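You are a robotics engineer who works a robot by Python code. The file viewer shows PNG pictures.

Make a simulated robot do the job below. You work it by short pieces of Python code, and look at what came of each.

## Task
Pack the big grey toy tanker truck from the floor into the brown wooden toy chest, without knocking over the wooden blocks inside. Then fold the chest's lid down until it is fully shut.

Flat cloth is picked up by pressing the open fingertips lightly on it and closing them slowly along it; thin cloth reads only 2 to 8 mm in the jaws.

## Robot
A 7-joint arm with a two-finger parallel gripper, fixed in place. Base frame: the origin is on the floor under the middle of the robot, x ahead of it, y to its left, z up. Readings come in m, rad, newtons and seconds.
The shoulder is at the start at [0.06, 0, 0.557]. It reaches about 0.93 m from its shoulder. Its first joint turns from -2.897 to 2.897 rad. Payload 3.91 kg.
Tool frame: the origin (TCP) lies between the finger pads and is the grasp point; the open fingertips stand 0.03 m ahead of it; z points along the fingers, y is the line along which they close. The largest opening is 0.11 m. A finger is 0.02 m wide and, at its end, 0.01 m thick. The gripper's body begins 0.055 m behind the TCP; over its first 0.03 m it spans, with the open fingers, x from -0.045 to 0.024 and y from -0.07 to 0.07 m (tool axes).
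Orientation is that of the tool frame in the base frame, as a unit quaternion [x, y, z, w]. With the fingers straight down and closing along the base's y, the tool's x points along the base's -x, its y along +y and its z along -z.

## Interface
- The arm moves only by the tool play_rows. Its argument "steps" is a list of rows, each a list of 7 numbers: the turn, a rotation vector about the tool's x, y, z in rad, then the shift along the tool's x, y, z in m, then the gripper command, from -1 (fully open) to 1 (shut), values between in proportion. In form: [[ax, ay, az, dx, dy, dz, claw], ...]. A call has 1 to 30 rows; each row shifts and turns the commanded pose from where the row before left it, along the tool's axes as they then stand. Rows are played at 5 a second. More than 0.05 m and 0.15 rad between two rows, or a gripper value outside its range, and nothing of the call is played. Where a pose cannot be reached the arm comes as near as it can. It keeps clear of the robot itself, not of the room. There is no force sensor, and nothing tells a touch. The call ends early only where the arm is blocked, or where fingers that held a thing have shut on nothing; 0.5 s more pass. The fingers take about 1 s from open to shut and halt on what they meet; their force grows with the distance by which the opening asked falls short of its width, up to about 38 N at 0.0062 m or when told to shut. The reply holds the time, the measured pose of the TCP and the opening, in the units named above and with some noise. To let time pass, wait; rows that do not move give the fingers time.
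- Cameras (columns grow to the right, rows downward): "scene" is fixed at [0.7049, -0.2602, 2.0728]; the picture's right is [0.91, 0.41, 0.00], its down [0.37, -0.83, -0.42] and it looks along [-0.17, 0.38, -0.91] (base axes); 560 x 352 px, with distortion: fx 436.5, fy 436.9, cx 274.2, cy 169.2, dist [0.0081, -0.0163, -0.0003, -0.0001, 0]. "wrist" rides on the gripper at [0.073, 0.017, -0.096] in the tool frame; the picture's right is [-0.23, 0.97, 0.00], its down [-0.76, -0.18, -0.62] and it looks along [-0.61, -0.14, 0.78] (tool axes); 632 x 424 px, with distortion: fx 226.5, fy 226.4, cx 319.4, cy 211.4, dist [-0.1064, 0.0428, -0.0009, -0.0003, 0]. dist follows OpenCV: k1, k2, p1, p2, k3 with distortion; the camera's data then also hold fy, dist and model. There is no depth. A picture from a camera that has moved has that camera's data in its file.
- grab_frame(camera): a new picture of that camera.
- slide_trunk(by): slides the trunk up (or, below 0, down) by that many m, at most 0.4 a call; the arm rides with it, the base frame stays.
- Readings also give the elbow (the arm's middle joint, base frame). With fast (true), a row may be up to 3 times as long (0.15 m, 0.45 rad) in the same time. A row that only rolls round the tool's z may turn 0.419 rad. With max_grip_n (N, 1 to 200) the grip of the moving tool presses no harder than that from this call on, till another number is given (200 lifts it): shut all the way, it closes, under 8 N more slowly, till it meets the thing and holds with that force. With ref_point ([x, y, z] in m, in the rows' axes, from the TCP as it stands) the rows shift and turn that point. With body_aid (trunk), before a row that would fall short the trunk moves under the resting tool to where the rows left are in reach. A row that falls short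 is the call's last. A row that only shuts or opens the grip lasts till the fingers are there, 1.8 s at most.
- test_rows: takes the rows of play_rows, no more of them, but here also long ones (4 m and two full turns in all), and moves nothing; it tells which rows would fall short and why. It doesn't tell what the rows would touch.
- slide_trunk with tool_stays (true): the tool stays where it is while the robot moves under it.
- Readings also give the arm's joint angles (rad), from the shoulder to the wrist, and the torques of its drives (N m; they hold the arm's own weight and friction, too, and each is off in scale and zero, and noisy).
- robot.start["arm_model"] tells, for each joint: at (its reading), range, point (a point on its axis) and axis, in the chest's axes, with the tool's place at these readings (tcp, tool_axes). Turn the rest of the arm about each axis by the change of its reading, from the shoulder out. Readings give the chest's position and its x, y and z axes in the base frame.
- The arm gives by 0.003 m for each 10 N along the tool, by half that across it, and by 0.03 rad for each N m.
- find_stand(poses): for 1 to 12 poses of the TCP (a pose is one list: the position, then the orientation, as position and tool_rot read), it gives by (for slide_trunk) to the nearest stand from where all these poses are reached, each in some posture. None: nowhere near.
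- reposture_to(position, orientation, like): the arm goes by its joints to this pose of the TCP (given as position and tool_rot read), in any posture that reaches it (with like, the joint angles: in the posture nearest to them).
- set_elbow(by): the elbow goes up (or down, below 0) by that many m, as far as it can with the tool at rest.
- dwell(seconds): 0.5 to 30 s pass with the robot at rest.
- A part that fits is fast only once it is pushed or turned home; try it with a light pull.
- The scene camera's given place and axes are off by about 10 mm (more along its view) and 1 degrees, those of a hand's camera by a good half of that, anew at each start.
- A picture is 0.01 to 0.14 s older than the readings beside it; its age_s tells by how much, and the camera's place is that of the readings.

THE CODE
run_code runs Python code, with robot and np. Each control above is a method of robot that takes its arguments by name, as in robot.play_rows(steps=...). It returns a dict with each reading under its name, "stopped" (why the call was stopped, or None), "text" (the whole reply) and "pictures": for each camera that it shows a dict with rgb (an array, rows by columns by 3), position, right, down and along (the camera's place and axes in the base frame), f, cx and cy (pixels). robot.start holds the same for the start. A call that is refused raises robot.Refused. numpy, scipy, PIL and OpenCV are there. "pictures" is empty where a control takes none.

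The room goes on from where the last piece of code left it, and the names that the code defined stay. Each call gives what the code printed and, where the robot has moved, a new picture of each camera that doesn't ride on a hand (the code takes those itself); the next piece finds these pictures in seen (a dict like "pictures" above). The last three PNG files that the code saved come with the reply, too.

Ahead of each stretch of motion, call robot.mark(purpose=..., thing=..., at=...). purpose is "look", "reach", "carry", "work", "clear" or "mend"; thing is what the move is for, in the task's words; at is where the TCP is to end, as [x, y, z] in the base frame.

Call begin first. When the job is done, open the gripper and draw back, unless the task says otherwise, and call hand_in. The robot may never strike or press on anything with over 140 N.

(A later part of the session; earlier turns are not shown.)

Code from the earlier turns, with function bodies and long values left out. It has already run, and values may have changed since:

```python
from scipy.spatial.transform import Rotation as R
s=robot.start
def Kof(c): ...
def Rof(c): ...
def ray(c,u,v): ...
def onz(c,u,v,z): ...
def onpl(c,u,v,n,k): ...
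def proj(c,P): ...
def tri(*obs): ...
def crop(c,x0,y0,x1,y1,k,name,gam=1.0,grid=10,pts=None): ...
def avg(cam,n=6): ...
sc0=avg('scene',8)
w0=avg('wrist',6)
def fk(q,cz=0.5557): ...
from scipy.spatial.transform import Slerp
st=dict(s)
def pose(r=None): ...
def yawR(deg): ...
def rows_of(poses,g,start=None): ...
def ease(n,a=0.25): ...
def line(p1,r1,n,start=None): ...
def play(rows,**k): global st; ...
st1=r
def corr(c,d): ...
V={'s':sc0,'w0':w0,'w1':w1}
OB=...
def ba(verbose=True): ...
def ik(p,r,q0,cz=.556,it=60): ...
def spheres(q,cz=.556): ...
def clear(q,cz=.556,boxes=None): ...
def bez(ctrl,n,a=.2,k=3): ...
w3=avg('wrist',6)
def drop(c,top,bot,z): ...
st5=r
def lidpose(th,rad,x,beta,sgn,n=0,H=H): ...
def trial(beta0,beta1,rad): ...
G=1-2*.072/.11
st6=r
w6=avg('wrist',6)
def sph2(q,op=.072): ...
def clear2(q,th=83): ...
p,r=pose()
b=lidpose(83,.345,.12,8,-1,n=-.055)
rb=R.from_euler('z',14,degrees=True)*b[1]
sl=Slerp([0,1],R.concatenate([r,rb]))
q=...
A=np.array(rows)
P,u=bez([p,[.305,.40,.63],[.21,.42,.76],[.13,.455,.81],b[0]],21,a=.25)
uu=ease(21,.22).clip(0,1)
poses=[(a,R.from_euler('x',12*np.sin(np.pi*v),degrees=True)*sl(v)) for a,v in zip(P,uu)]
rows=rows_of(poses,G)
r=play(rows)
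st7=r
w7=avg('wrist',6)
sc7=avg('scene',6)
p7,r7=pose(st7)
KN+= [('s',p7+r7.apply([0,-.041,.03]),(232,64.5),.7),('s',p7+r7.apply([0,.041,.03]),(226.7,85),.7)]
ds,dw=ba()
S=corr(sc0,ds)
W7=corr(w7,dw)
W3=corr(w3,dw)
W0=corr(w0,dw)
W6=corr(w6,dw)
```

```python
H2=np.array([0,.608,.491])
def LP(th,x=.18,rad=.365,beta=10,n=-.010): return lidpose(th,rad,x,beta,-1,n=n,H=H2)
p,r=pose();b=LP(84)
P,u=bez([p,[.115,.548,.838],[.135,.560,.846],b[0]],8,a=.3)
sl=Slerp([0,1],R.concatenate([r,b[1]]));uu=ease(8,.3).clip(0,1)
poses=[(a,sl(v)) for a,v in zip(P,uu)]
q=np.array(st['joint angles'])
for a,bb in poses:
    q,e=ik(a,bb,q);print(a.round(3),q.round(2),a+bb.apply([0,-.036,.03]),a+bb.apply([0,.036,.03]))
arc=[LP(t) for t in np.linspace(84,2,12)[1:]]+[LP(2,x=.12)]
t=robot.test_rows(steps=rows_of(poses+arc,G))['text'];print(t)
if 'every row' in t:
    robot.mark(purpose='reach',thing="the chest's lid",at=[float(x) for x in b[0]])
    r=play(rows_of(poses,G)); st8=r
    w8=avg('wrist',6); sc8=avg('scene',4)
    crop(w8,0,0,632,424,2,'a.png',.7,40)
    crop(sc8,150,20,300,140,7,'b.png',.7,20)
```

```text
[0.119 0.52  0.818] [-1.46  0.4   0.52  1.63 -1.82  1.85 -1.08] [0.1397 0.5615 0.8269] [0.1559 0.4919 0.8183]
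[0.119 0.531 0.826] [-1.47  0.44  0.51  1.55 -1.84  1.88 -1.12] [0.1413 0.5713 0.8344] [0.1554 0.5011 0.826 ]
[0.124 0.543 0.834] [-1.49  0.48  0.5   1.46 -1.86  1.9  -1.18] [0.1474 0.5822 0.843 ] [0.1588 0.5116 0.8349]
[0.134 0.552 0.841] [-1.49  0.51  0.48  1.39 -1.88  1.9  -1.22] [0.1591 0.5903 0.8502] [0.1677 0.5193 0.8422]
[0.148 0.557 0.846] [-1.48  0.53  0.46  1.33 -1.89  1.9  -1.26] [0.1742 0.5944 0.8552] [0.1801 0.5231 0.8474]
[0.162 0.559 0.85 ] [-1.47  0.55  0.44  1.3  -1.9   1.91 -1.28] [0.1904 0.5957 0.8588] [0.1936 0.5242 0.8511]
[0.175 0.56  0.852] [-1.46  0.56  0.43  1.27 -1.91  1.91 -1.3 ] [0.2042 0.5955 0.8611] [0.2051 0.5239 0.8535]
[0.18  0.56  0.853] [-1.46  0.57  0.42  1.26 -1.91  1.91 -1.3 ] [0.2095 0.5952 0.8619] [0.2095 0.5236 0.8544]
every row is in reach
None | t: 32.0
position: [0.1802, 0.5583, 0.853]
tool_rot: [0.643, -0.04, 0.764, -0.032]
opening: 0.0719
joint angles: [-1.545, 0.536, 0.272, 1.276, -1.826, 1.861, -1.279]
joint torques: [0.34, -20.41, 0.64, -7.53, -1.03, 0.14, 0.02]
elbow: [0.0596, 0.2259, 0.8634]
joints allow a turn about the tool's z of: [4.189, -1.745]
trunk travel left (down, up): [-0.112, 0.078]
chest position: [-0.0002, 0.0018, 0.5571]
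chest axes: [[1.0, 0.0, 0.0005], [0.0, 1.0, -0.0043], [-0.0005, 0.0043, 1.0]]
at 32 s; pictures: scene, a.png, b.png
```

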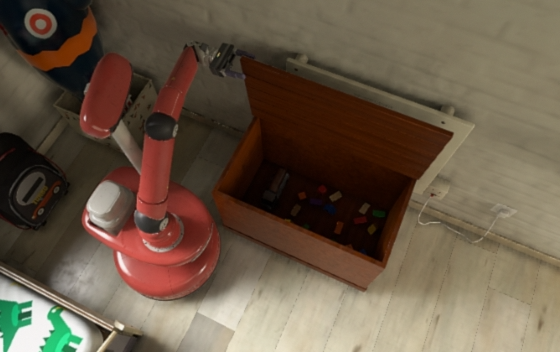

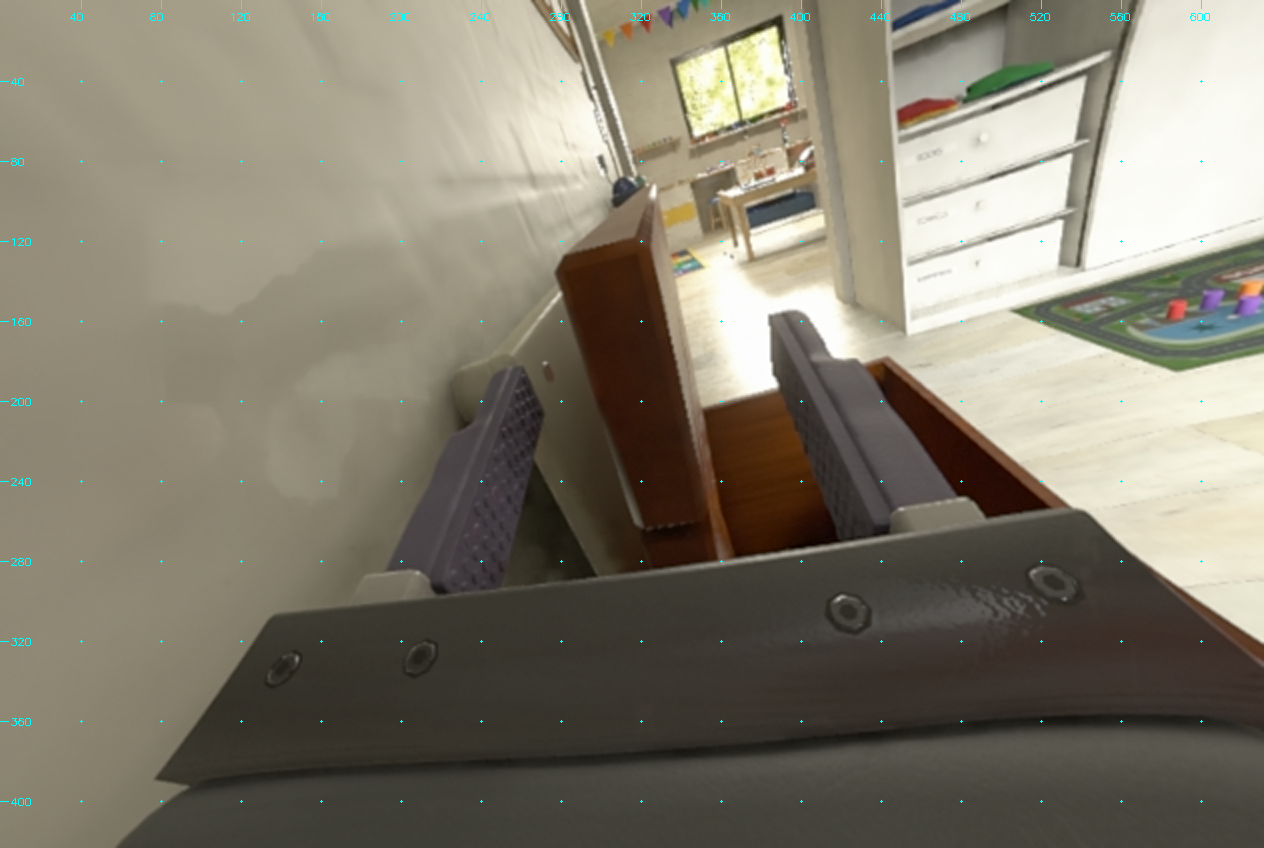

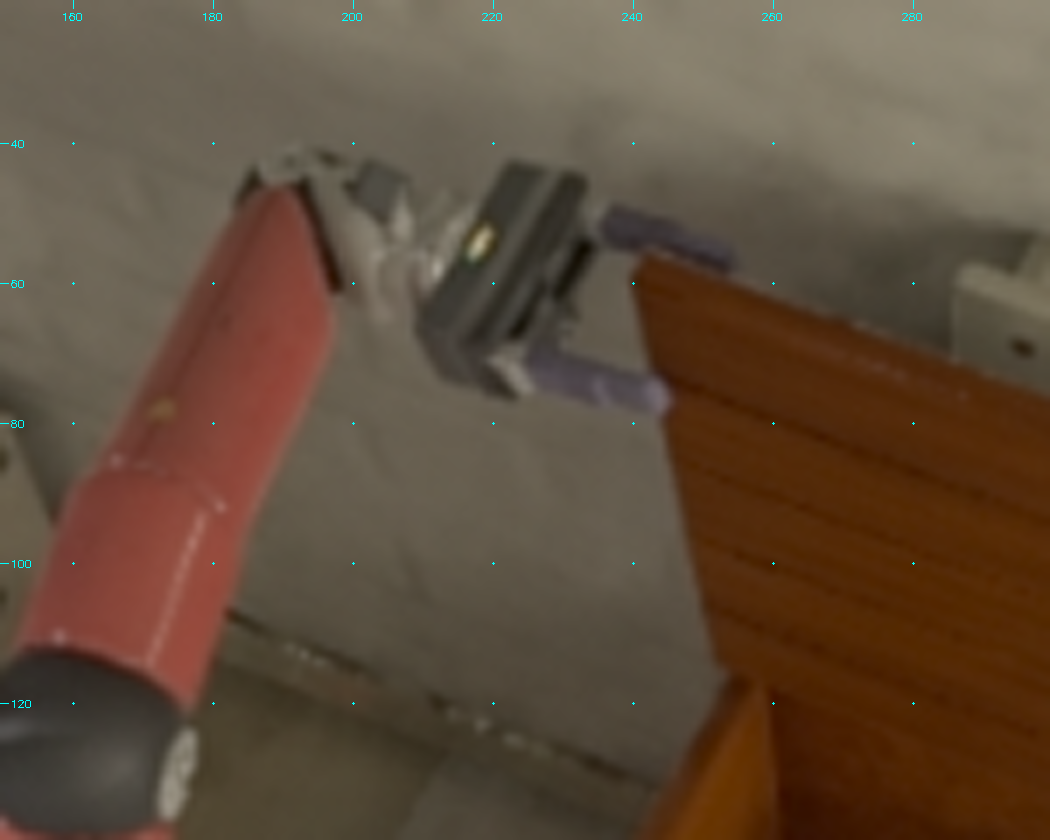

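```python
W8=corr(w8,dw)
print('TLo',tri((W7,240.5,73.5),(W8,277,134)),'TLi',tri((W7,265,62),(W8,324.5,118.5)))
print('gr o',tri((W7,280.5,177),(W8,319.5,265)),'gr i',tri((W7,301.5,174),(W8,352,259.5)))
print('FR',tri((W7,486,154.3),(W8,443.5,177.7),(S,384.5,267.5),(W0,420.3,263.5)))
robot.mark(purpose='reach',thing="the chest's lid",at=[.18,.56,.853])
r=play([[0,0,0,0,0,0,1]],max_grip_n=28); st9=r
w9=avg('wrist',4)
crop(w9,0,0,632,424,2,'a.png',.7,40)
```

```text
TLo (array([0.1848, 0.5666, 0.8971]), [0.0001, 0.0001]) TLi (array([0.182 , 0.545 , 0.8964]), [0.0005, 0.0005])
gr o (array([0.1863, 0.5738, 0.818 ]), [0.0001, 0.0001]) gr i (array([0.1858, 0.554 , 0.8166]), [0.0004, 0.0004])
FR (array([0.9039, 0.2063, 0.4705]), [0.0024, 0.0016, 0.0006, 0.001])
None | t: 34.2
position: [0.1808, 0.5585, 0.8519]
tool_rot: [0.643, -0.036, 0.765, -0.03]
opening: 0.0219
joint angles: [-1.545, 0.534, 0.271, 1.278, -1.826, 1.855, -1.288]
joint torques: [0.69, -19.75, 0.3, -7.04, -0.52, 0.87, 0.33]
elbow: [0.057, 0.2208, 0.8611]
joints allow a turn about the tool's z of: [4.189, -1.745]
trunk travel left (down, up): [-0.112, 0.078]
chest position: [-0.0005, 0.0028, 0.5564]
chest axes: [[1.0, 0.0001, 0.0007], [-0.0001, 1.0, -0.0046], [-0.0007, 0.0046, 1.0]]
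at 34 s; pictures: scene, a.png
```

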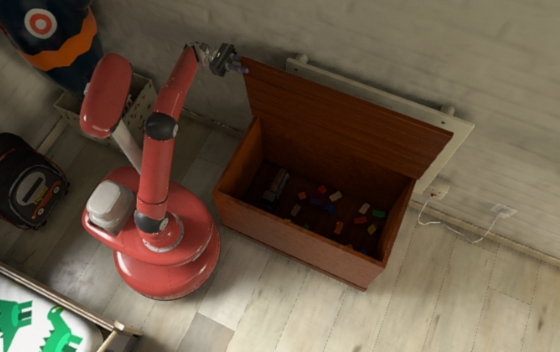

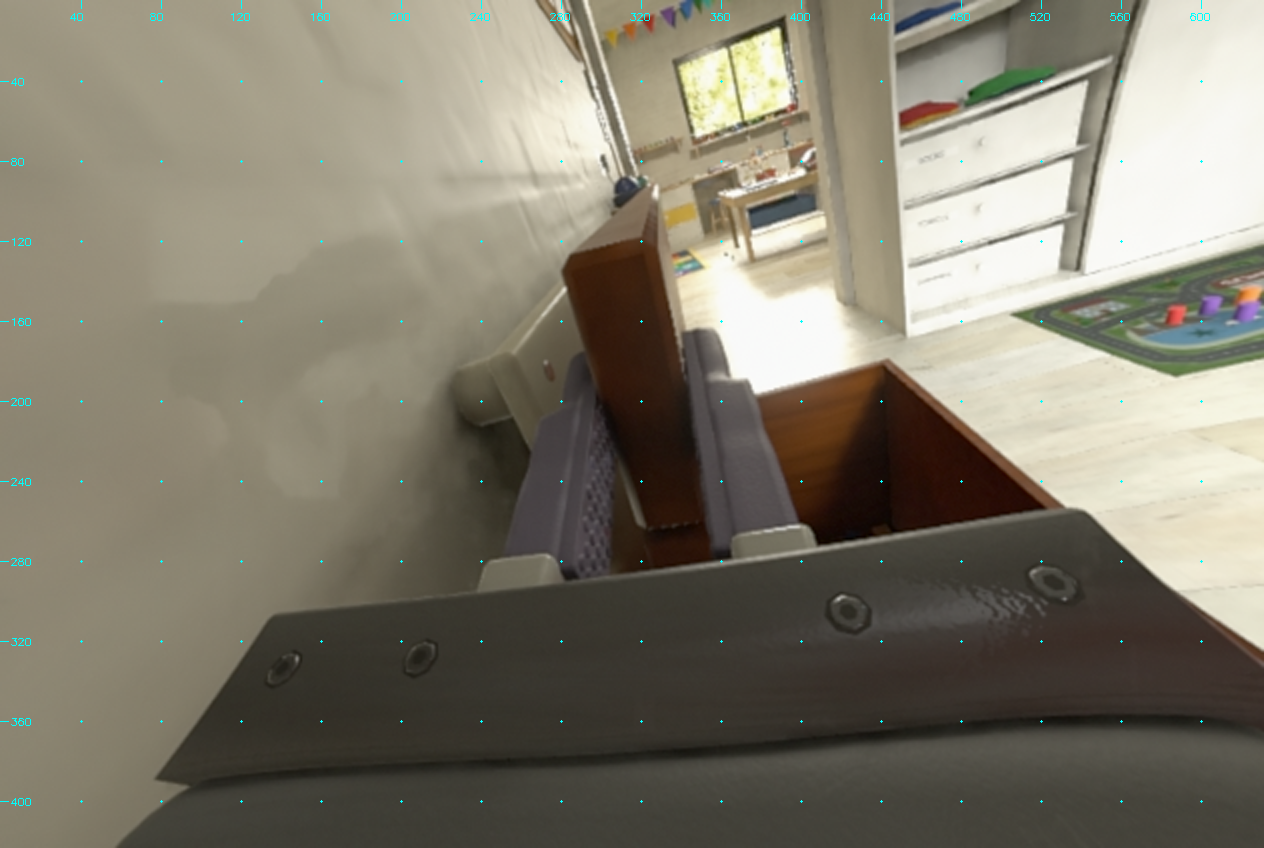

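```python
ths=84+(40-84)*ease(14,.25)
robot.mark(purpose='work',thing="the chest's lid",at=[float(x) for x in LP(2)[0]])
r=play(rows_of([LP(t) for t in ths],1,start=LP(84))); st10=r
print(LP(40)[0],(pose()[1].inv()*LP(40)[1]).as_rotvec())
w10=avg('wrist',4); sc10=avg('scene',4)
crop(w10,0,0,632,424,2,'a.png',.7,40)
crop(sc10,60,30,480,300,3,'b.png',.7,20)
```

```text
None | t: 37.4
position: [0.1806, 0.3202, 0.7167]
tool_rot: [0.581, -0.326, 0.694, -0.273]
opening: 0.0219
joint angles: [-1.536, 0.152, 0.286, 2.244, -1.388, 1.944, 0.161]
joint torques: [-0.87, -10.14, 1.05, -5.62, -0.57, 0.81, -0.18]
elbow: [0.0537, 0.0939, 0.9197]
joints allow a turn about the tool's z of: [2.793, -3.142]
trunk travel left (down, up): [-0.112, 0.078]
chest position: [-0.0007, 0.0022, 0.5572]
chest axes: [[1.0, 0.0, 0.0002], [0.0, 1.0, -0.0026], [-0.0002, 0.0026, 1.0]]
[0.18  0.322 0.718] [ 0.0009 -0.0022 -0.0057]
at 37 s; pictures: scene, a.png, b.png
```

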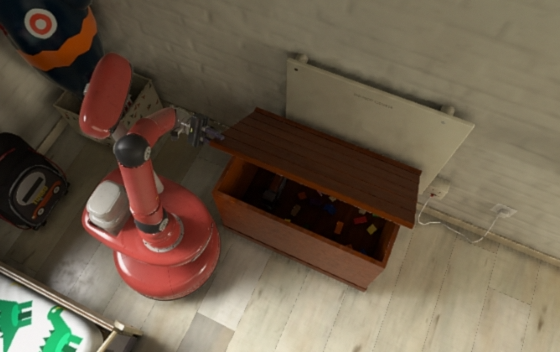

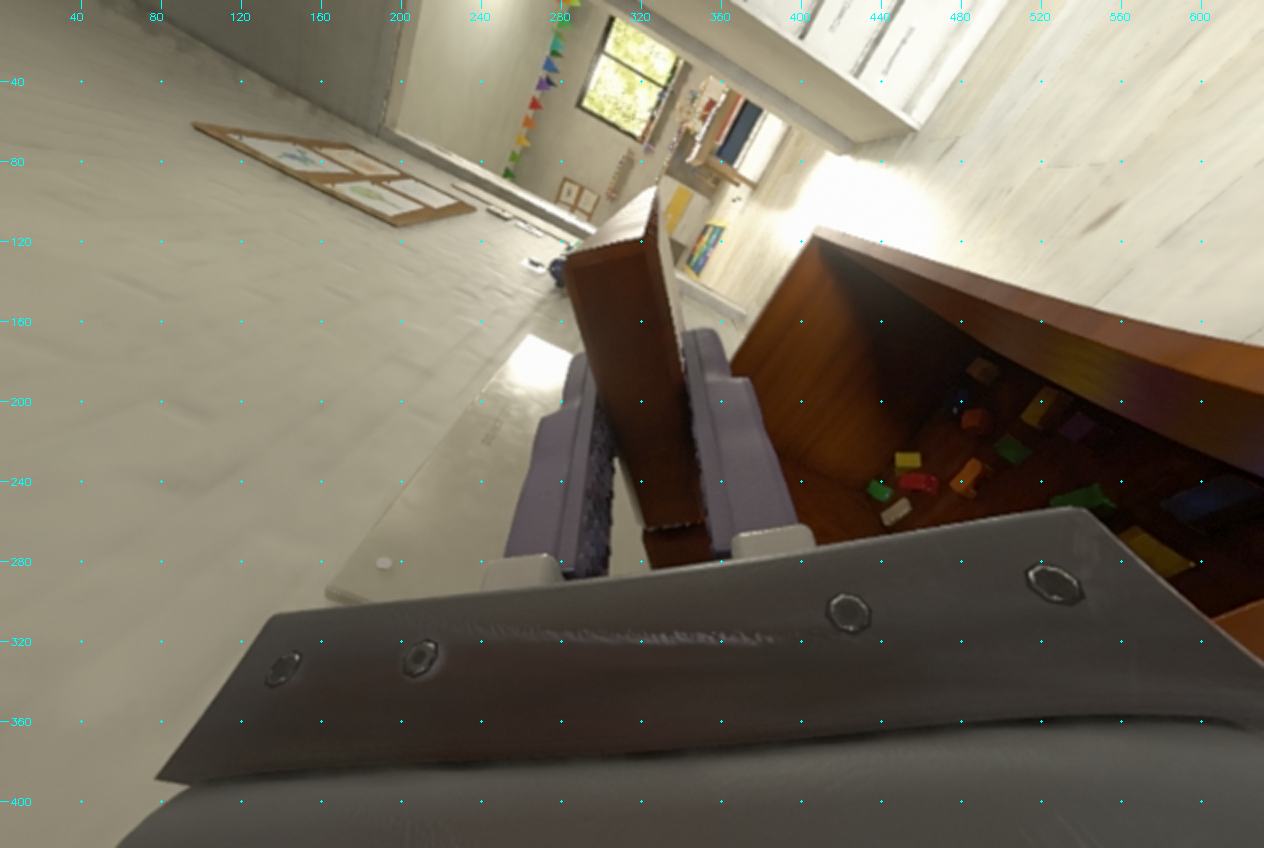

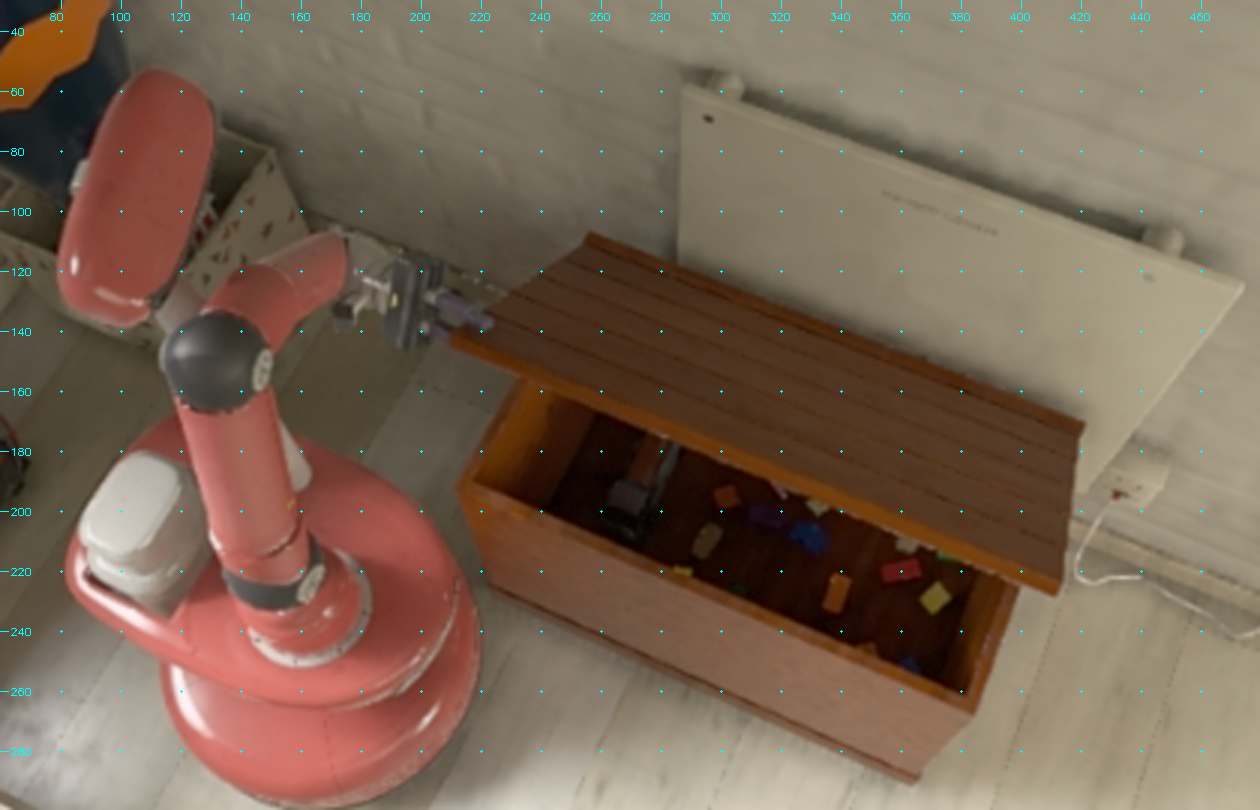

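```python
ths=40+(4.2-40)*ease(13,.3)
robot.mark(purpose='work',thing="the chest's lid",at=[float(x) for x in LP(4.2)[0]])
r=play(rows_of([LP(t) for t in ths],1,start=LP(40))); st11=r
print(LP(4.2)[0],(pose()[1].inv()*LP(4.2)[1]).as_rotvec())
w11=avg('wrist',4); sc11=avg('scene',4)
crop(w11,0,0,632,424,2,'a.png',.6,40)
crop(sc11,60,30,480,300,3,'b.png',.7,20)
```

```text
None | t: 40.3
position: [0.18, 0.2434, 0.5071]
tool_rot: [0.468, -0.525, 0.557, -0.442]
opening: 0.0219
joint angles: [-1.63, 0.59, 0.243, 2.52, -1.136, 1.721, 1.534]
joint torques: [-0.15, -13.61, 0.08, 1.35, 2.12, 1.82, -0.52]
elbow: [0.0393, 0.2357, 0.849]
joints allow a turn about the tool's z of: [1.396, -4.538]
trunk travel left (down, up): [-0.112, 0.078]
chest position: [-0.0006, 0.0014, 0.5557]
chest axes: [[1.0, 0.0001, 0.0001], [-0.0001, 1.0, -0.0042], [-0.0001, 0.0042, 1.0]]
[0.18   0.2432 0.5078] [ 0.0016  0.0022 -0.0149]
at 40 s; pictures: scene, a.png, b.png
```

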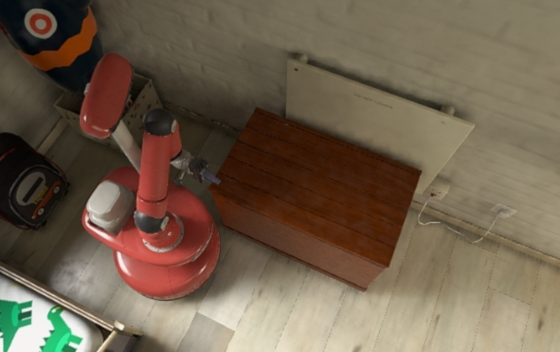

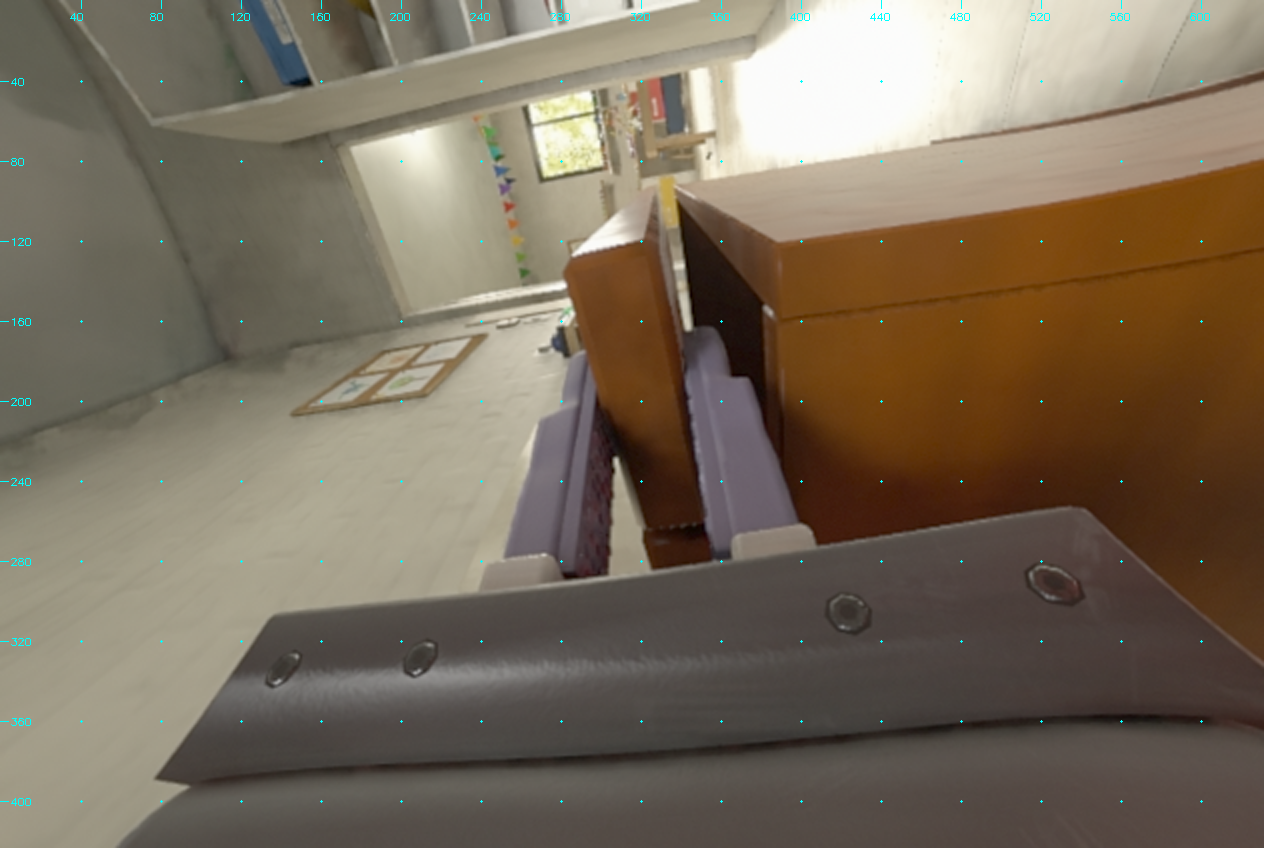

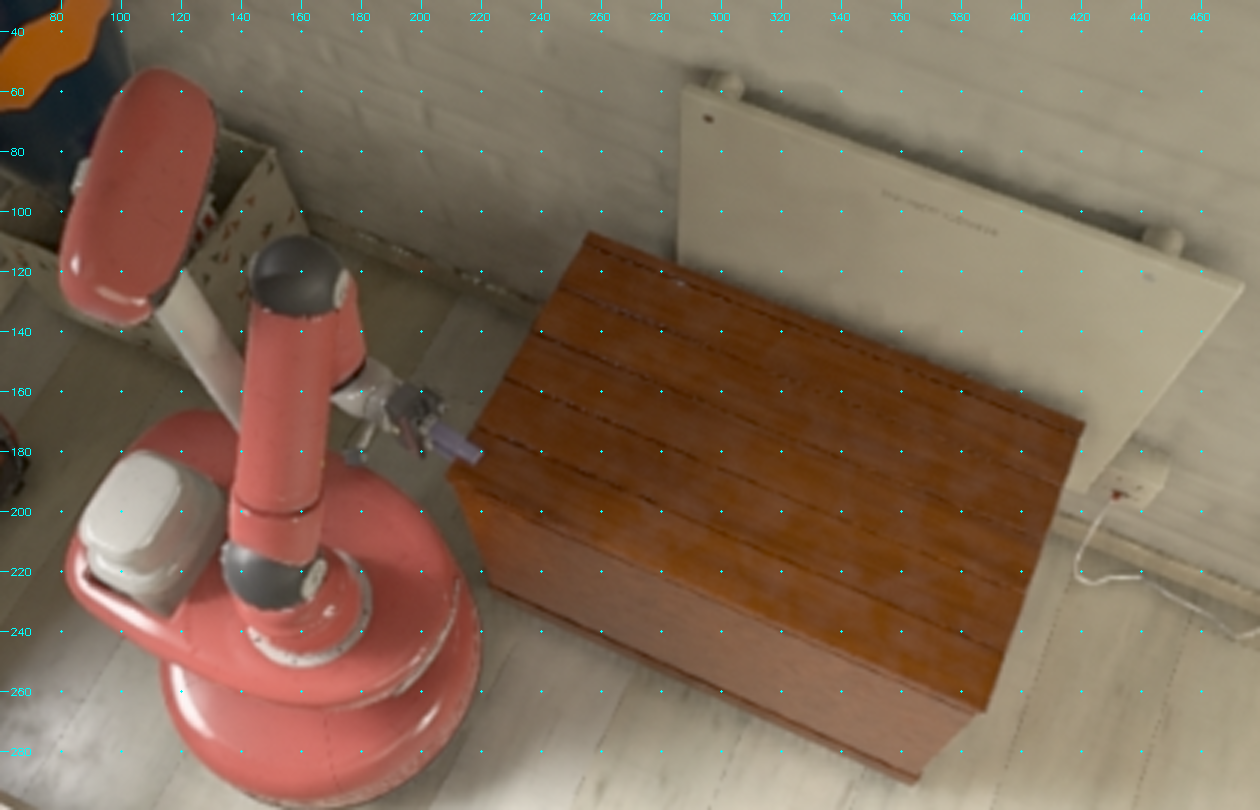

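```python
W11=corr(w11,dw);W10=corr(w10,dw)
print('FL',tri((W11,388,121),(S,211.3,193.3)))
for x in (.188,.192,.196): print(x,onpl(W11,388,121,[1,0,0],x),onpl(W11,388,159.5,[1,0,0],x),onpl(W11,390.5,225,[1,0,0],x),onpl(W11,631,80,[1,0,0],x))
print('lid',onpl(W11,326.5,118,[1,0,0],.183),onpl(W11,281,133,[1,0,0],.183))
print('w10 rim',[onz(W10,*uv,.47) for uv in [(631,173.5),(631,196),(607,309),(631,299)]])
print('w6 rim',[onz(W6,*uv,.47) for uv in [(526,0),(560,0),(470,230),(481,240)]])
# gravity fit
def reg(q):
    pp,Rm,pts,axs=fk(q);cs=[(pts[3],3),(pts[5],5),(pp,7)]
    return np.array([[np.cross(axs[j],c-pts[j])[2]*9.81*(j<k) for c,k in cs] for j in range(7)])
fr=[s,st1,st6,st7,st8]
m=np.linalg.lstsq(np.vstack([reg(a['joint angles']) for a in fr]),np.concatenate([a['joint torques'] for a in fr]),rcond=None);print(m[:2])
for a in (st5,st8,st9,st10,st11):
    q=a['joint angles'];pp,Rm,pts,axs=fk(q);J=np.vstack([np.cross(axs,pp-pts).T,axs.T])
    print('ext wrench',-np.linalg.lstsq(J.T,np.array(a['joint torques'])-reg(q)@m[0],rcond=None)[0].round(1))
crop(w11,260,80,440,290,5,'a.png',.5,20)
```

```text
FL (array([0.1903, 0.2042, 0.4728]), [0.0015, 0.0015])
0.188 [0.188  0.2053 0.4738] [0.188  0.2227 0.4744] [0.188  0.2598 0.4739] [0.188  0.2059 0.381 ]
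0.192 [0.192  0.2059 0.4729] [0.192  0.224  0.4735] [0.192  0.2626 0.473 ] [0.192  0.2065 0.3765]
0.196 [0.196  0.2066 0.472 ] [0.196  0.2254 0.4726] [0.196  0.2653 0.4721] [0.196  0.2072 0.372 ]
lid [0.183  0.1994 0.5001] [0.183  0.2022 0.5203]
w10 rim [array([0.2795, 0.205 , 0.47  ]), array([0.264 , 0.2219, 0.47  ]), array([0.2049, 0.3039, 0.47  ]), array([0.2053, 0.2891, 0.47  ])]
w6 rim [array([0.203 , 0.3464, 0.47  ]), array([0.1866, 0.3517, 0.47  ]), array([0.1983, 0.5238, 0.47  ]), array([0.1825, 0.5433, 0.47  ])]
(array([3.4738, 1.7886, 0.5723]), array([0.8957]))
ext wrench [-2.2 -2.3  9.3  0.4 -1.  -0.1]
ext wrench [-0.8  0.7  0.5  0.   0.  -0.2]
ext wrench [-0.4  2.8  3.4 -0.4  0.2  0.1]
ext wrench [ 3.1 -1.4  1.4  0.2  0.1  0.2]
ext wrench [ 5.5  6.3 -0.4  0.6  0.6  0.6]
at 40 s; pictures: a.png
```

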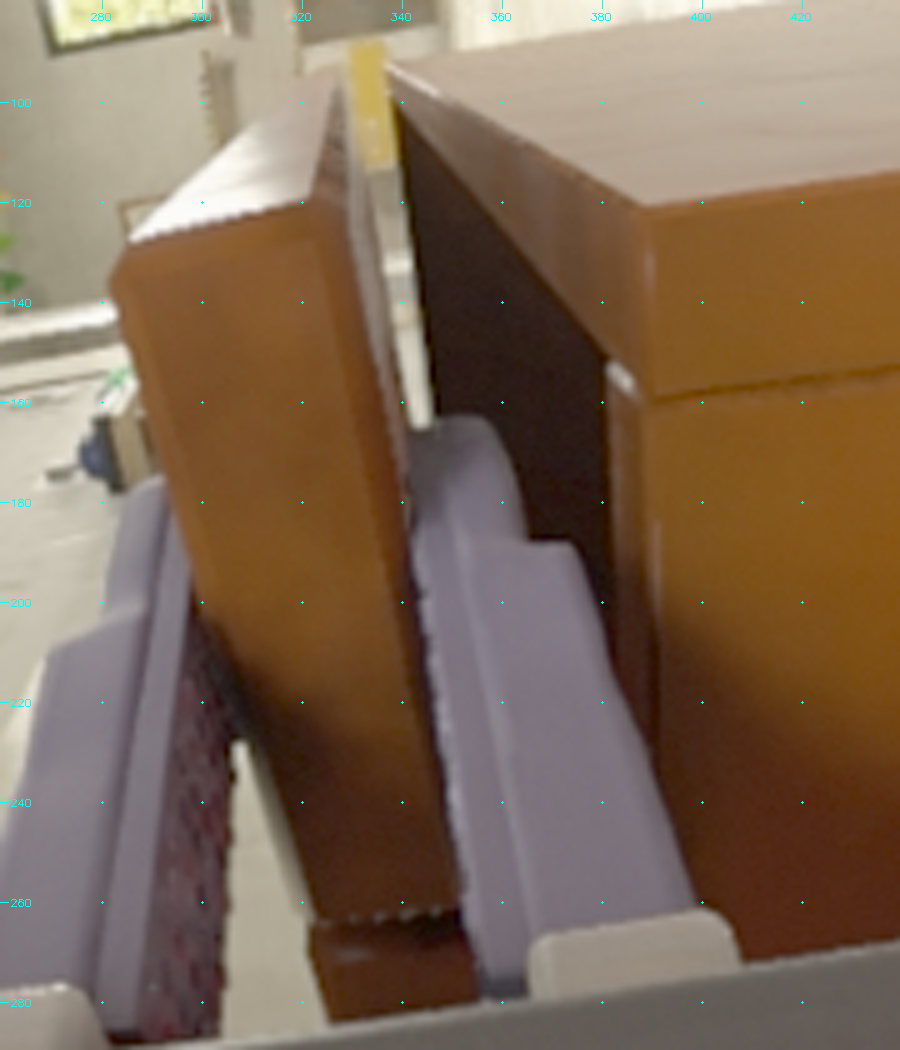

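```python
G2=1-2*.031/.11
robot.mark(purpose='work',thing="the chest's lid",at=[.18,.243,.507])
r=play([[0,0,0,0,0,0,G2]]); st12=r
w12=avg('wrist',4)
crop(w12,260,80,440,290,5,'a.png',.5,20)
def wrench(a):
    q=a['joint angles'];pp,Rm,pts,axs=fk(q);J=np.vstack([np.cross(axs,pp-pts).T,axs.T])
    return -np.linalg.lstsq(J.T,np.array(a['joint torques'])-reg(q)@m[0],rcond=None)[0].round(1)
print(wrench(st))
```

```text
None | t: 41.1
position: [0.1792, 0.243, 0.506]
tool_rot: [0.47, -0.524, 0.56, -0.438]
opening: 0.0316
joint angles: [-1.634, 0.595, 0.244, 2.522, -1.129, 1.719, 1.529]
joint torques: [-0.35, -15.33, 0.08, -0.2, 0.49, 2.4, -0.13]
elbow: [0.034, 0.2386, 0.8462]
joints allow a turn about the tool's z of: [1.396, -4.538]
trunk travel left (down, up): [-0.112, 0.078]
chest position: [-0.0007, 0.001, 0.5557]
chest axes: [[1.0, -0.0001, 0.0003], [0.0001, 1.0, -0.0037], [-0.0003, 0.0037, 1.0]]
[ 2.2  1.  -4.8  0.2  0.3  0.1]
at 41 s; pictures: scene, a.png
```

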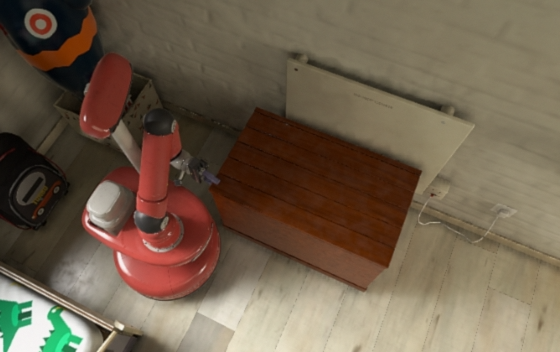

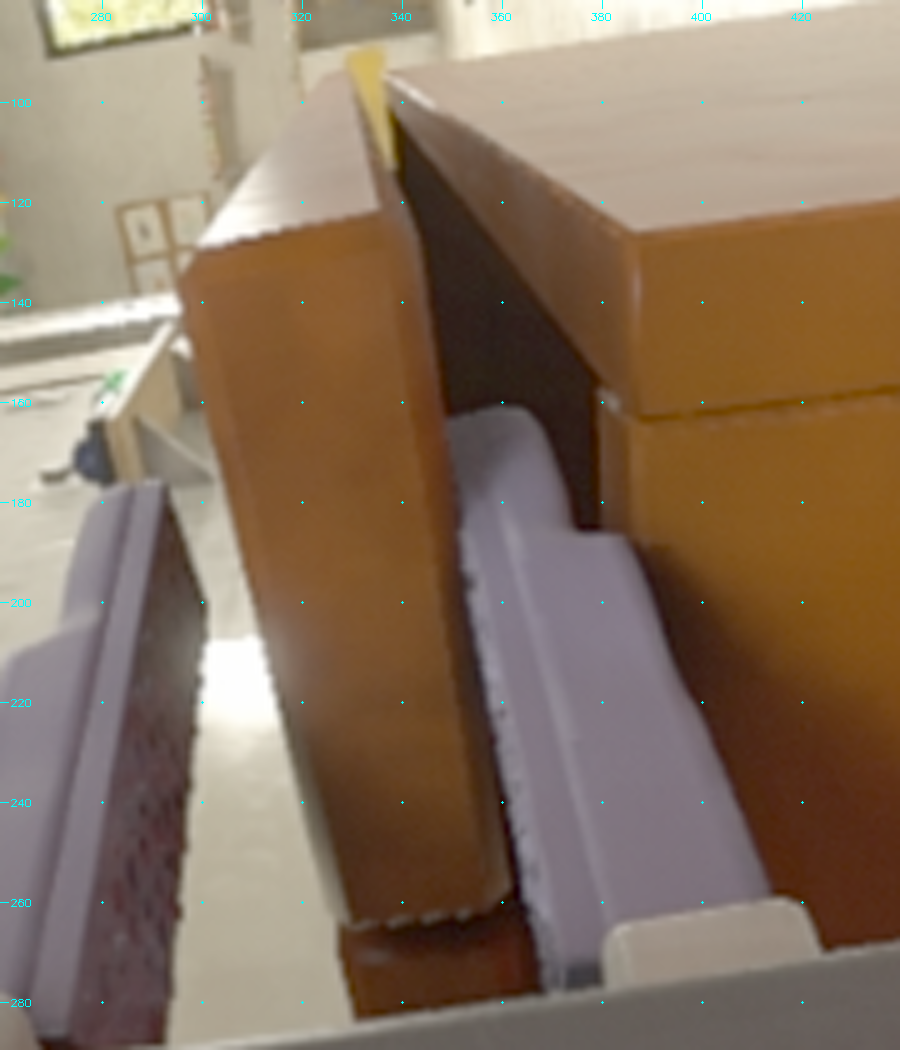

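```python
c0=LP(4.2)
pts_=[c0[0]+np.array(d) for d in ([-.003,0,0],[-.009,0,-.0005],[-.016,0,-.002],[-.021,0,-.004],[-.0235,0,-.005])]
robot.mark(purpose='work',thing="the chest's lid",at=[float(x) for x in pts_[-1]])
r=play(rows_of([(a,c0[1]) for a in pts_],G2,start=c0)); st13=r; c1=(pts_[-1],c0[1])
w13=avg('wrist',4)
crop(w13,270,80,450,290,5,'a.png',.5,20)
print(wrench(st))
```

```text
None | t: 42.3
position: [0.1587, 0.2417, 0.501]
tool_rot: [0.471, -0.524, 0.559, -0.437]
opening: 0.0323
joint angles: [-1.676, 0.62, 0.274, 2.499, -1.065, 1.735, 1.548]
joint torques: [-1.27, -16.94, 0.89, -1.08, 0.5, 3.56, -0.17]
elbow: [0.0253, 0.2466, 0.8385]
joints allow a turn about the tool's z of: [0.873, -4.538]
trunk travel left (down, up): [-0.112, 0.078]
chest position: [-0.0004, 0.0011, 0.5557]
chest axes: [[1.0, 0.0, 0.0], [0.0, 1.0, -0.0038], [0.0, 0.0038, 1.0]]
[  6.4  -1.5 -10.2   0.2   0.3   0.4]
at 42 s; pictures: scene, a.png
```

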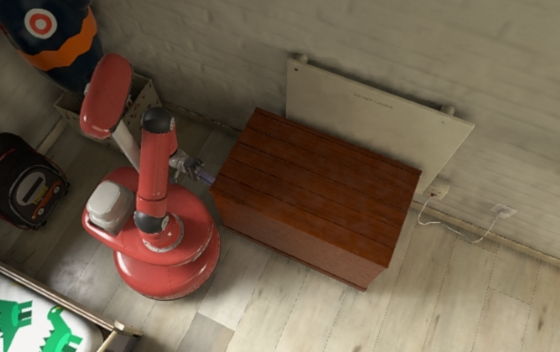

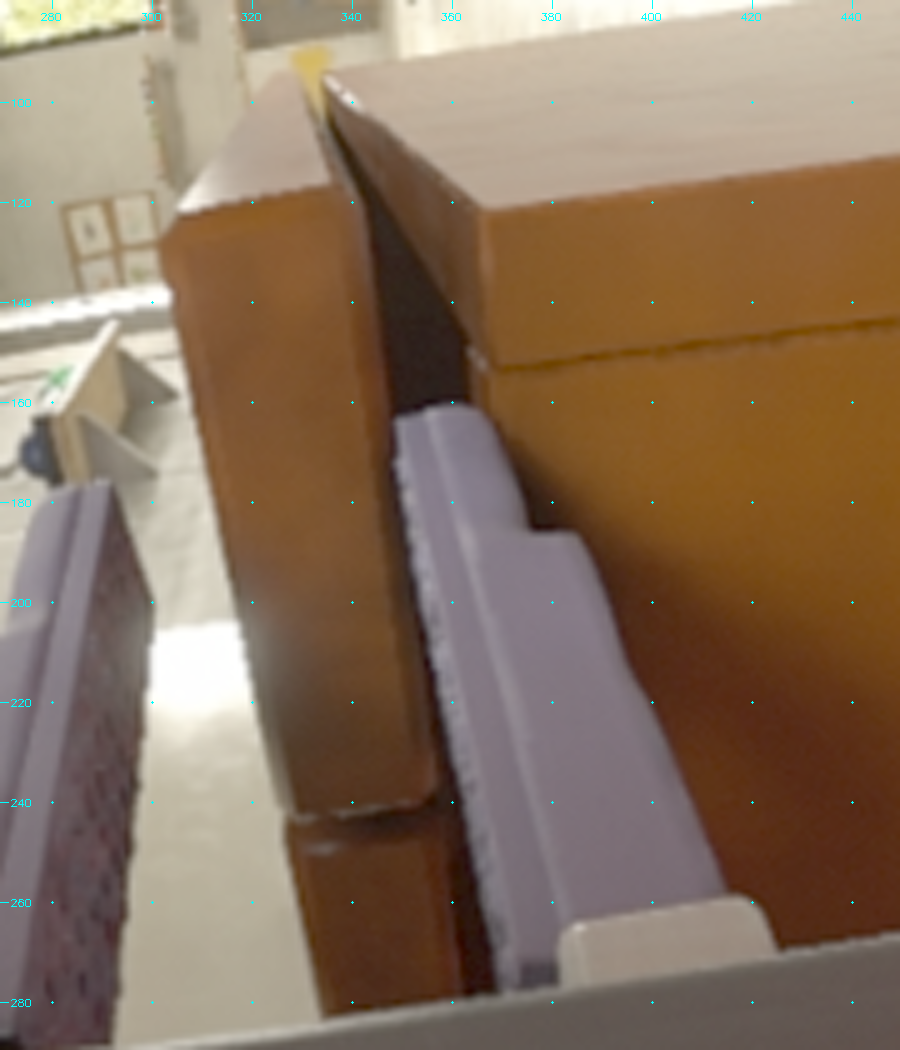

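```python
pts_=[c1[0]+np.array([a,0,b]) for a,b in ((-.0025,-.0003),(-.004,-.002),(-.0048,-.006),(-.0055,-.010),(-.0062,-.0135))]
robot.mark(purpose='work',thing="the chest's lid",at=[float(x) for x in pts_[-1]])
r=play(rows_of([(a,c1[1]) for a in pts_],G2,start=c1)); st14=r; c2=(pts_[-1],c1[1])
w14=avg('wrist',4)
crop(w14,270,80,450,290,5,'a.png',.5,20)
print(wrench(st))
```

```text
None | t: 43.6
position: [0.1549, 0.2425, 0.4973]
tool_rot: [0.456, -0.514, 0.571, -0.45]
opening: 0.0276
joint angles: [-1.693, 0.672, 0.257, 2.485, -1.058, 1.765, 1.592]
joint torques: [-4.06, -8.19, 6.49, -4.14, 0.54, -5.54, -0.43]
elbow: [0.0159, 0.2592, 0.8287]
joints allow a turn about the tool's z of: [0.698, -4.712]
trunk travel left (down, up): [-0.112, 0.078]
chest position: [-0.0006, 0.0012, 0.5565]
chest axes: [[1.0, -0.0001, 0.0004], [0.0001, 1.0, -0.0023], [-0.0004, 0.0023, 1.0]]
[17.1 -0.7 31.   0.3 -0.4  0.4]
at 44 s; pictures: scene, a.png
```

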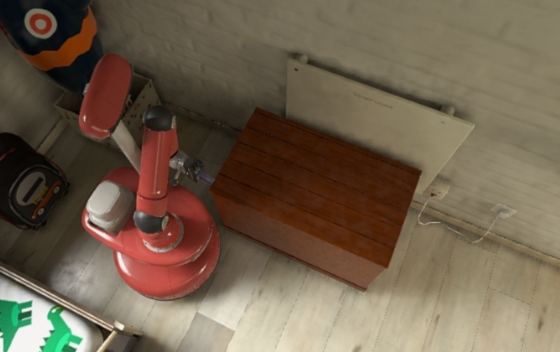

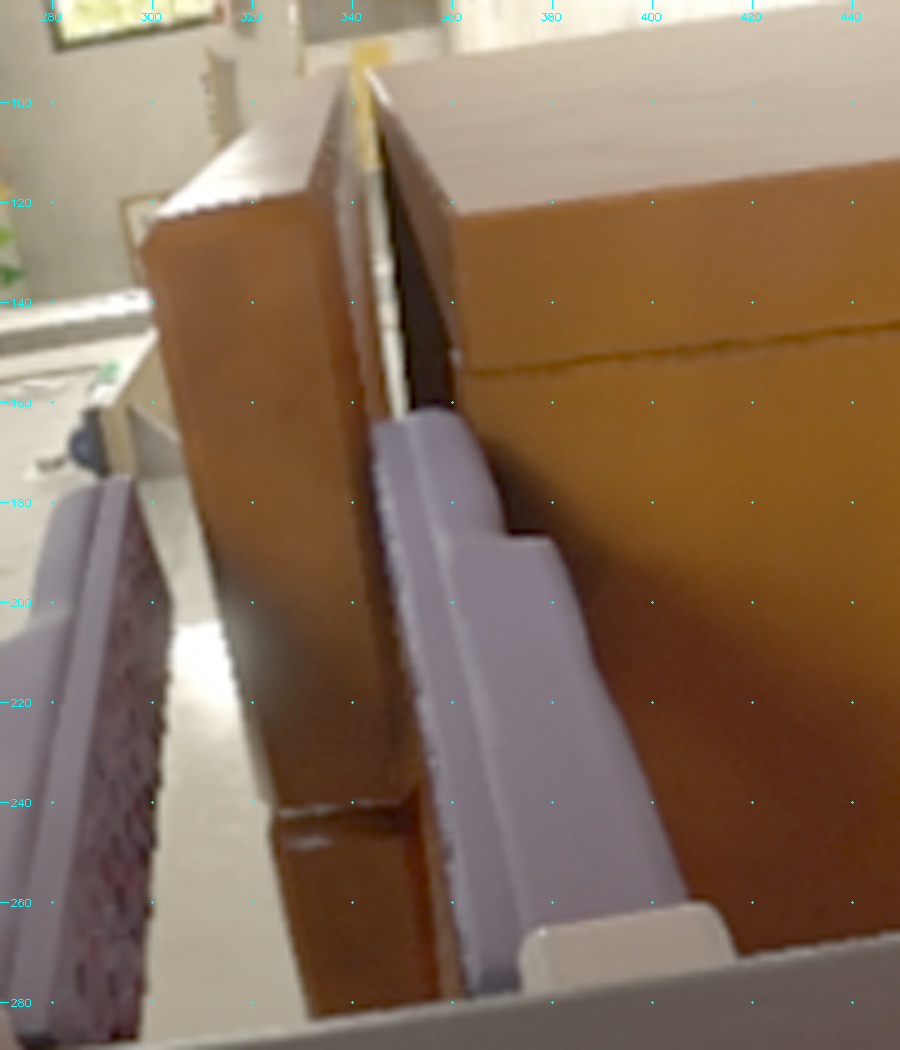

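```python
pts_=[c2[0]+np.array([a,0,b]) for a,b in ((0,.005),(-.0008,.008),(-.002,.008),(-.003,.0075))]
robot.mark(purpose='work',thing="the chest's lid",at=[float(x) for x in pts_[-1]])
r=play(rows_of([(a,c2[1]) for a in pts_],G2,start=c2)); st15=r; c3=(pts_[-1],c2[1]);print(c3[0])
w15=avg('wrist',4)
crop(w15,270,80,450,290,5,'a.png',.5,20)
print(wrench(st))
```

```text
None | t: 44.6
position: [0.1562, 0.2416, 0.4988]
tool_rot: [0.459, -0.519, 0.567, -0.445]
opening: 0.0304
joint angles: [-1.689, 0.651, 0.264, 2.487, -1.052, 1.758, 1.578]
joint torques: [-6.14, -12.83, 6.96, -2.67, 1.57, -0.75, -0.49]
elbow: [0.0192, 0.2563, 0.8309]
joints allow a turn about the tool's z of: [0.698, -4.712]
trunk travel left (down, up): [-0.112, 0.078]
chest position: [0.0001, 0.0005, 0.5566]
chest axes: [[1.0, -0.0003, -0.001], [0.0003, 1.0, -0.0032], [0.001, 0.0032, 1.0]]
[0.1473 0.2432 0.4968]
[26.2  2.9  8.4  0.4 -0.3  0. ]
at 45 s; pictures: scene, a.png
```

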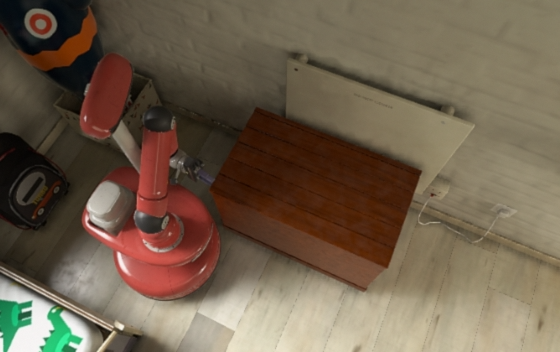

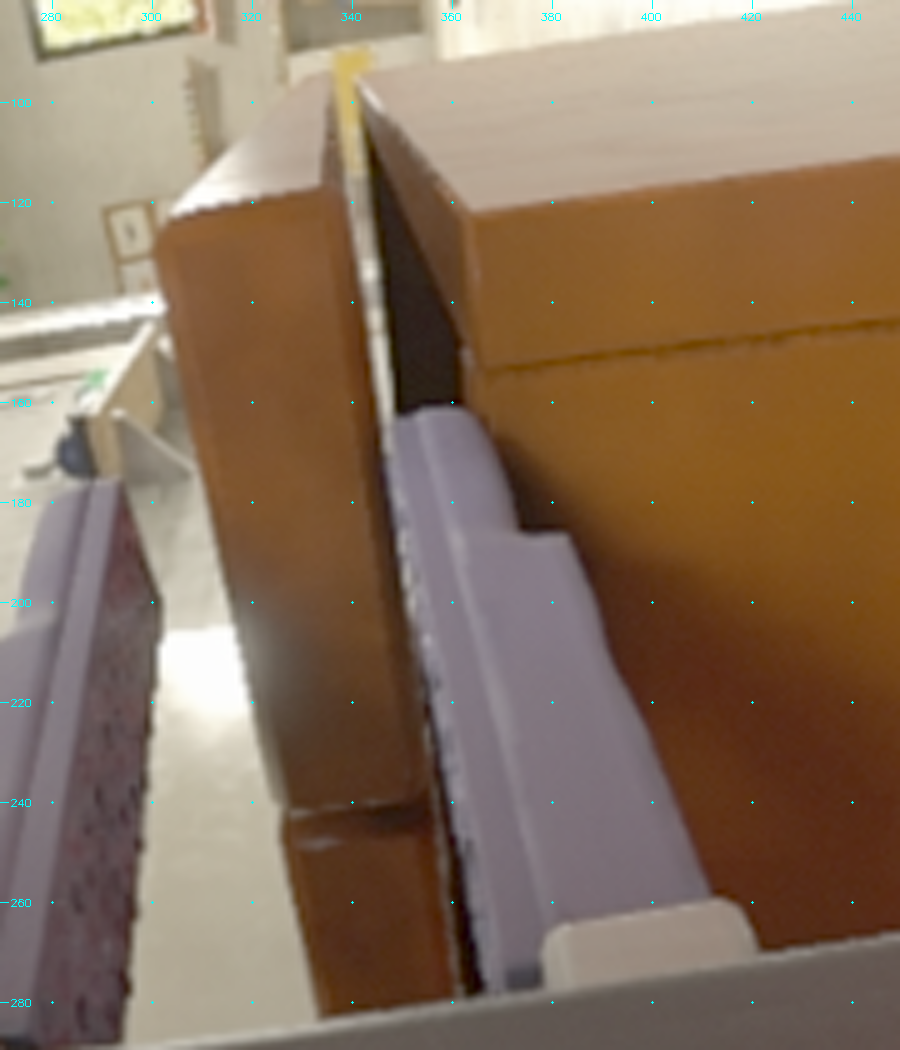

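```python
pts_=[c3[0]+np.array([a,0,b]) for a,b in ((.0005,.002),(.001,.004),(.001,.0045))]
robot.mark(purpose='mend',thing="the chest's lid",at=[float(x) for x in pts_[-1]])
r=play(rows_of([(a,c3[1]) for a in pts_],G2,start=c3)); st16=r; c4=(pts_[-1],c3[1]);print(c4[0])
w16=avg('wrist',4)
crop(w16,270,80,450,290,5,'a.png',.5,20)
print(wrench(st))
```

```text
None | t: 45.3
position: [0.1548, 0.2421, 0.5004]
tool_rot: [0.463, -0.523, 0.563, -0.442]
opening: 0.0319
joint angles: [-1.688, 0.635, 0.269, 2.492, -1.054, 1.751, 1.567]
joint torques: [-4.98, -16.39, 5.53, -2.38, 1.13, 2.28, -0.53]
elbow: [0.0211, 0.2488, 0.836]
joints allow a turn about the tool's z of: [0.698, -4.712]
trunk travel left (down, up): [-0.112, 0.078]
chest position: [0.0003, 0.0007, 0.5563]
chest axes: [[1.0, -0.0001, -0.0014], [0.0001, 1.0, -0.0036], [0.0014, 0.0036, 1.0]]
[0.1483 0.2432 0.5013]
[22.1  0.2 -7.7  0.5 -0.7  0.1]
at 45 s; pictures: scene, a.png
```

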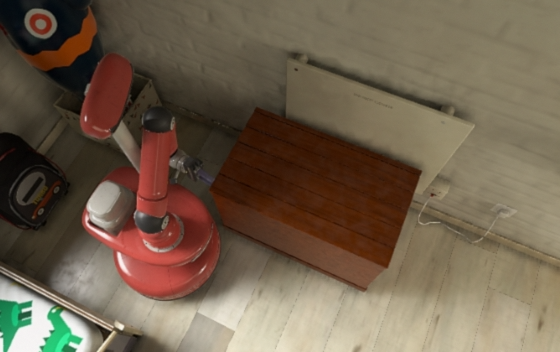

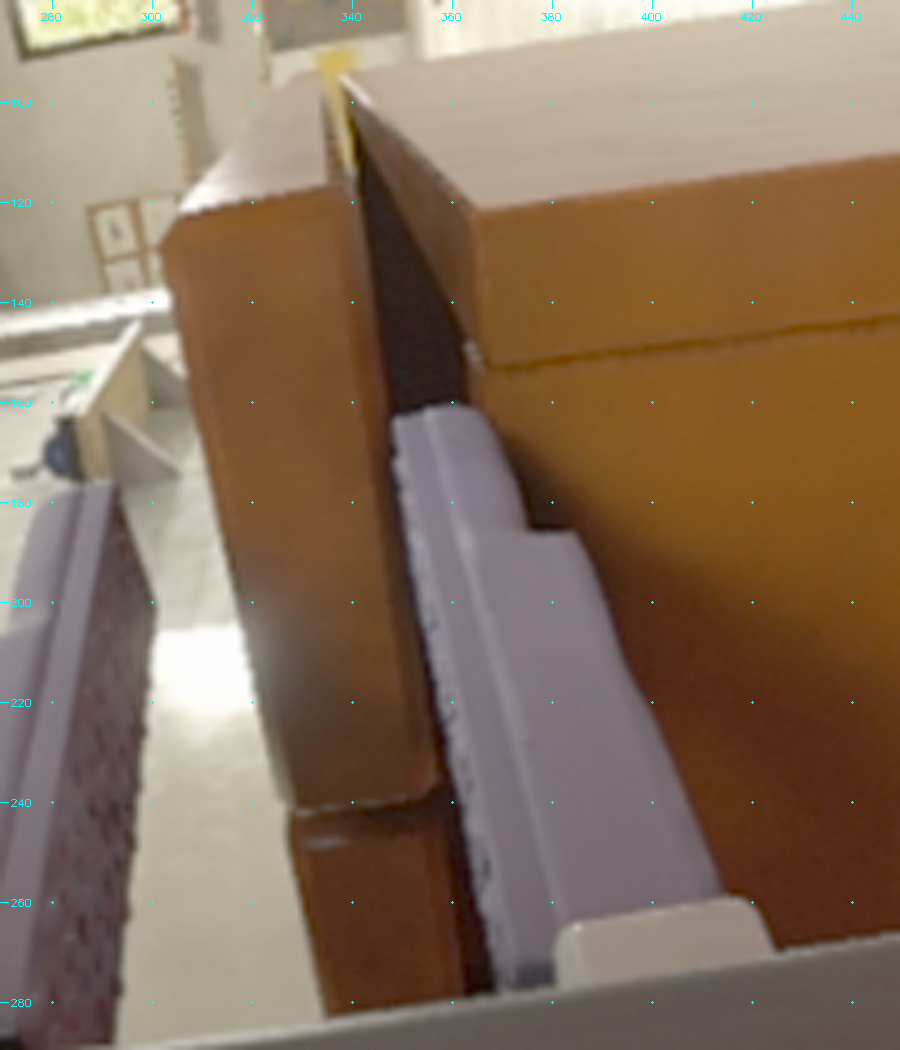

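```python
pts_=[c4[0]+np.array([a,0,b]) for a,b in ((-.0005,.0012),(-.002,.002),(-.0045,.002),(-.008,.0015),(-.012,.0005))]
robot.mark(purpose='work',thing="the chest's lid",at=[float(x) for x in pts_[-1]])
r=play(rows_of([(a,c4[1]) for a in pts_],G2,start=c4)); st17=r; c5=(pts_[-1],c4[1]);print(c5[0])
w17=avg('wrist',4);sc17=avg('scene',6)
crop(w17,270,80,450,290,5,'a.png',.5,20)
crop(sc17,60,30,480,300,3,'b.png',.7,20)
print(wrench(st))
```

```text
None | t: 46.8
position: [0.1344, 0.2437, 0.5005]
tool_rot: [0.469, -0.522, 0.562, -0.437]
opening: 0.0307
joint angles: [-1.717, 0.632, 0.302, 2.468, -1.0, 1.766, 1.546]
joint torques: [-0.08, -14.29, 0.73, -1.24, 0.14, 1.28, -0.06]
elbow: [0.014, 0.2435, 0.8361]
joints allow a turn about the tool's z of: [0.524, -4.712]
trunk travel left (down, up): [-0.112, 0.078]
chest position: [-0.0003, 0.0015, 0.5557]
chest axes: [[1.0, 0.0, 0.0009], [0.0, 1.0, -0.0034], [-0.0009, 0.0034, 1.0]]
[0.1363 0.2432 0.5018]
[ 1.5 -1.7  2.3  0.2  0.6  0.4]
at 47 s; pictures: scene, a.png, b.png
```

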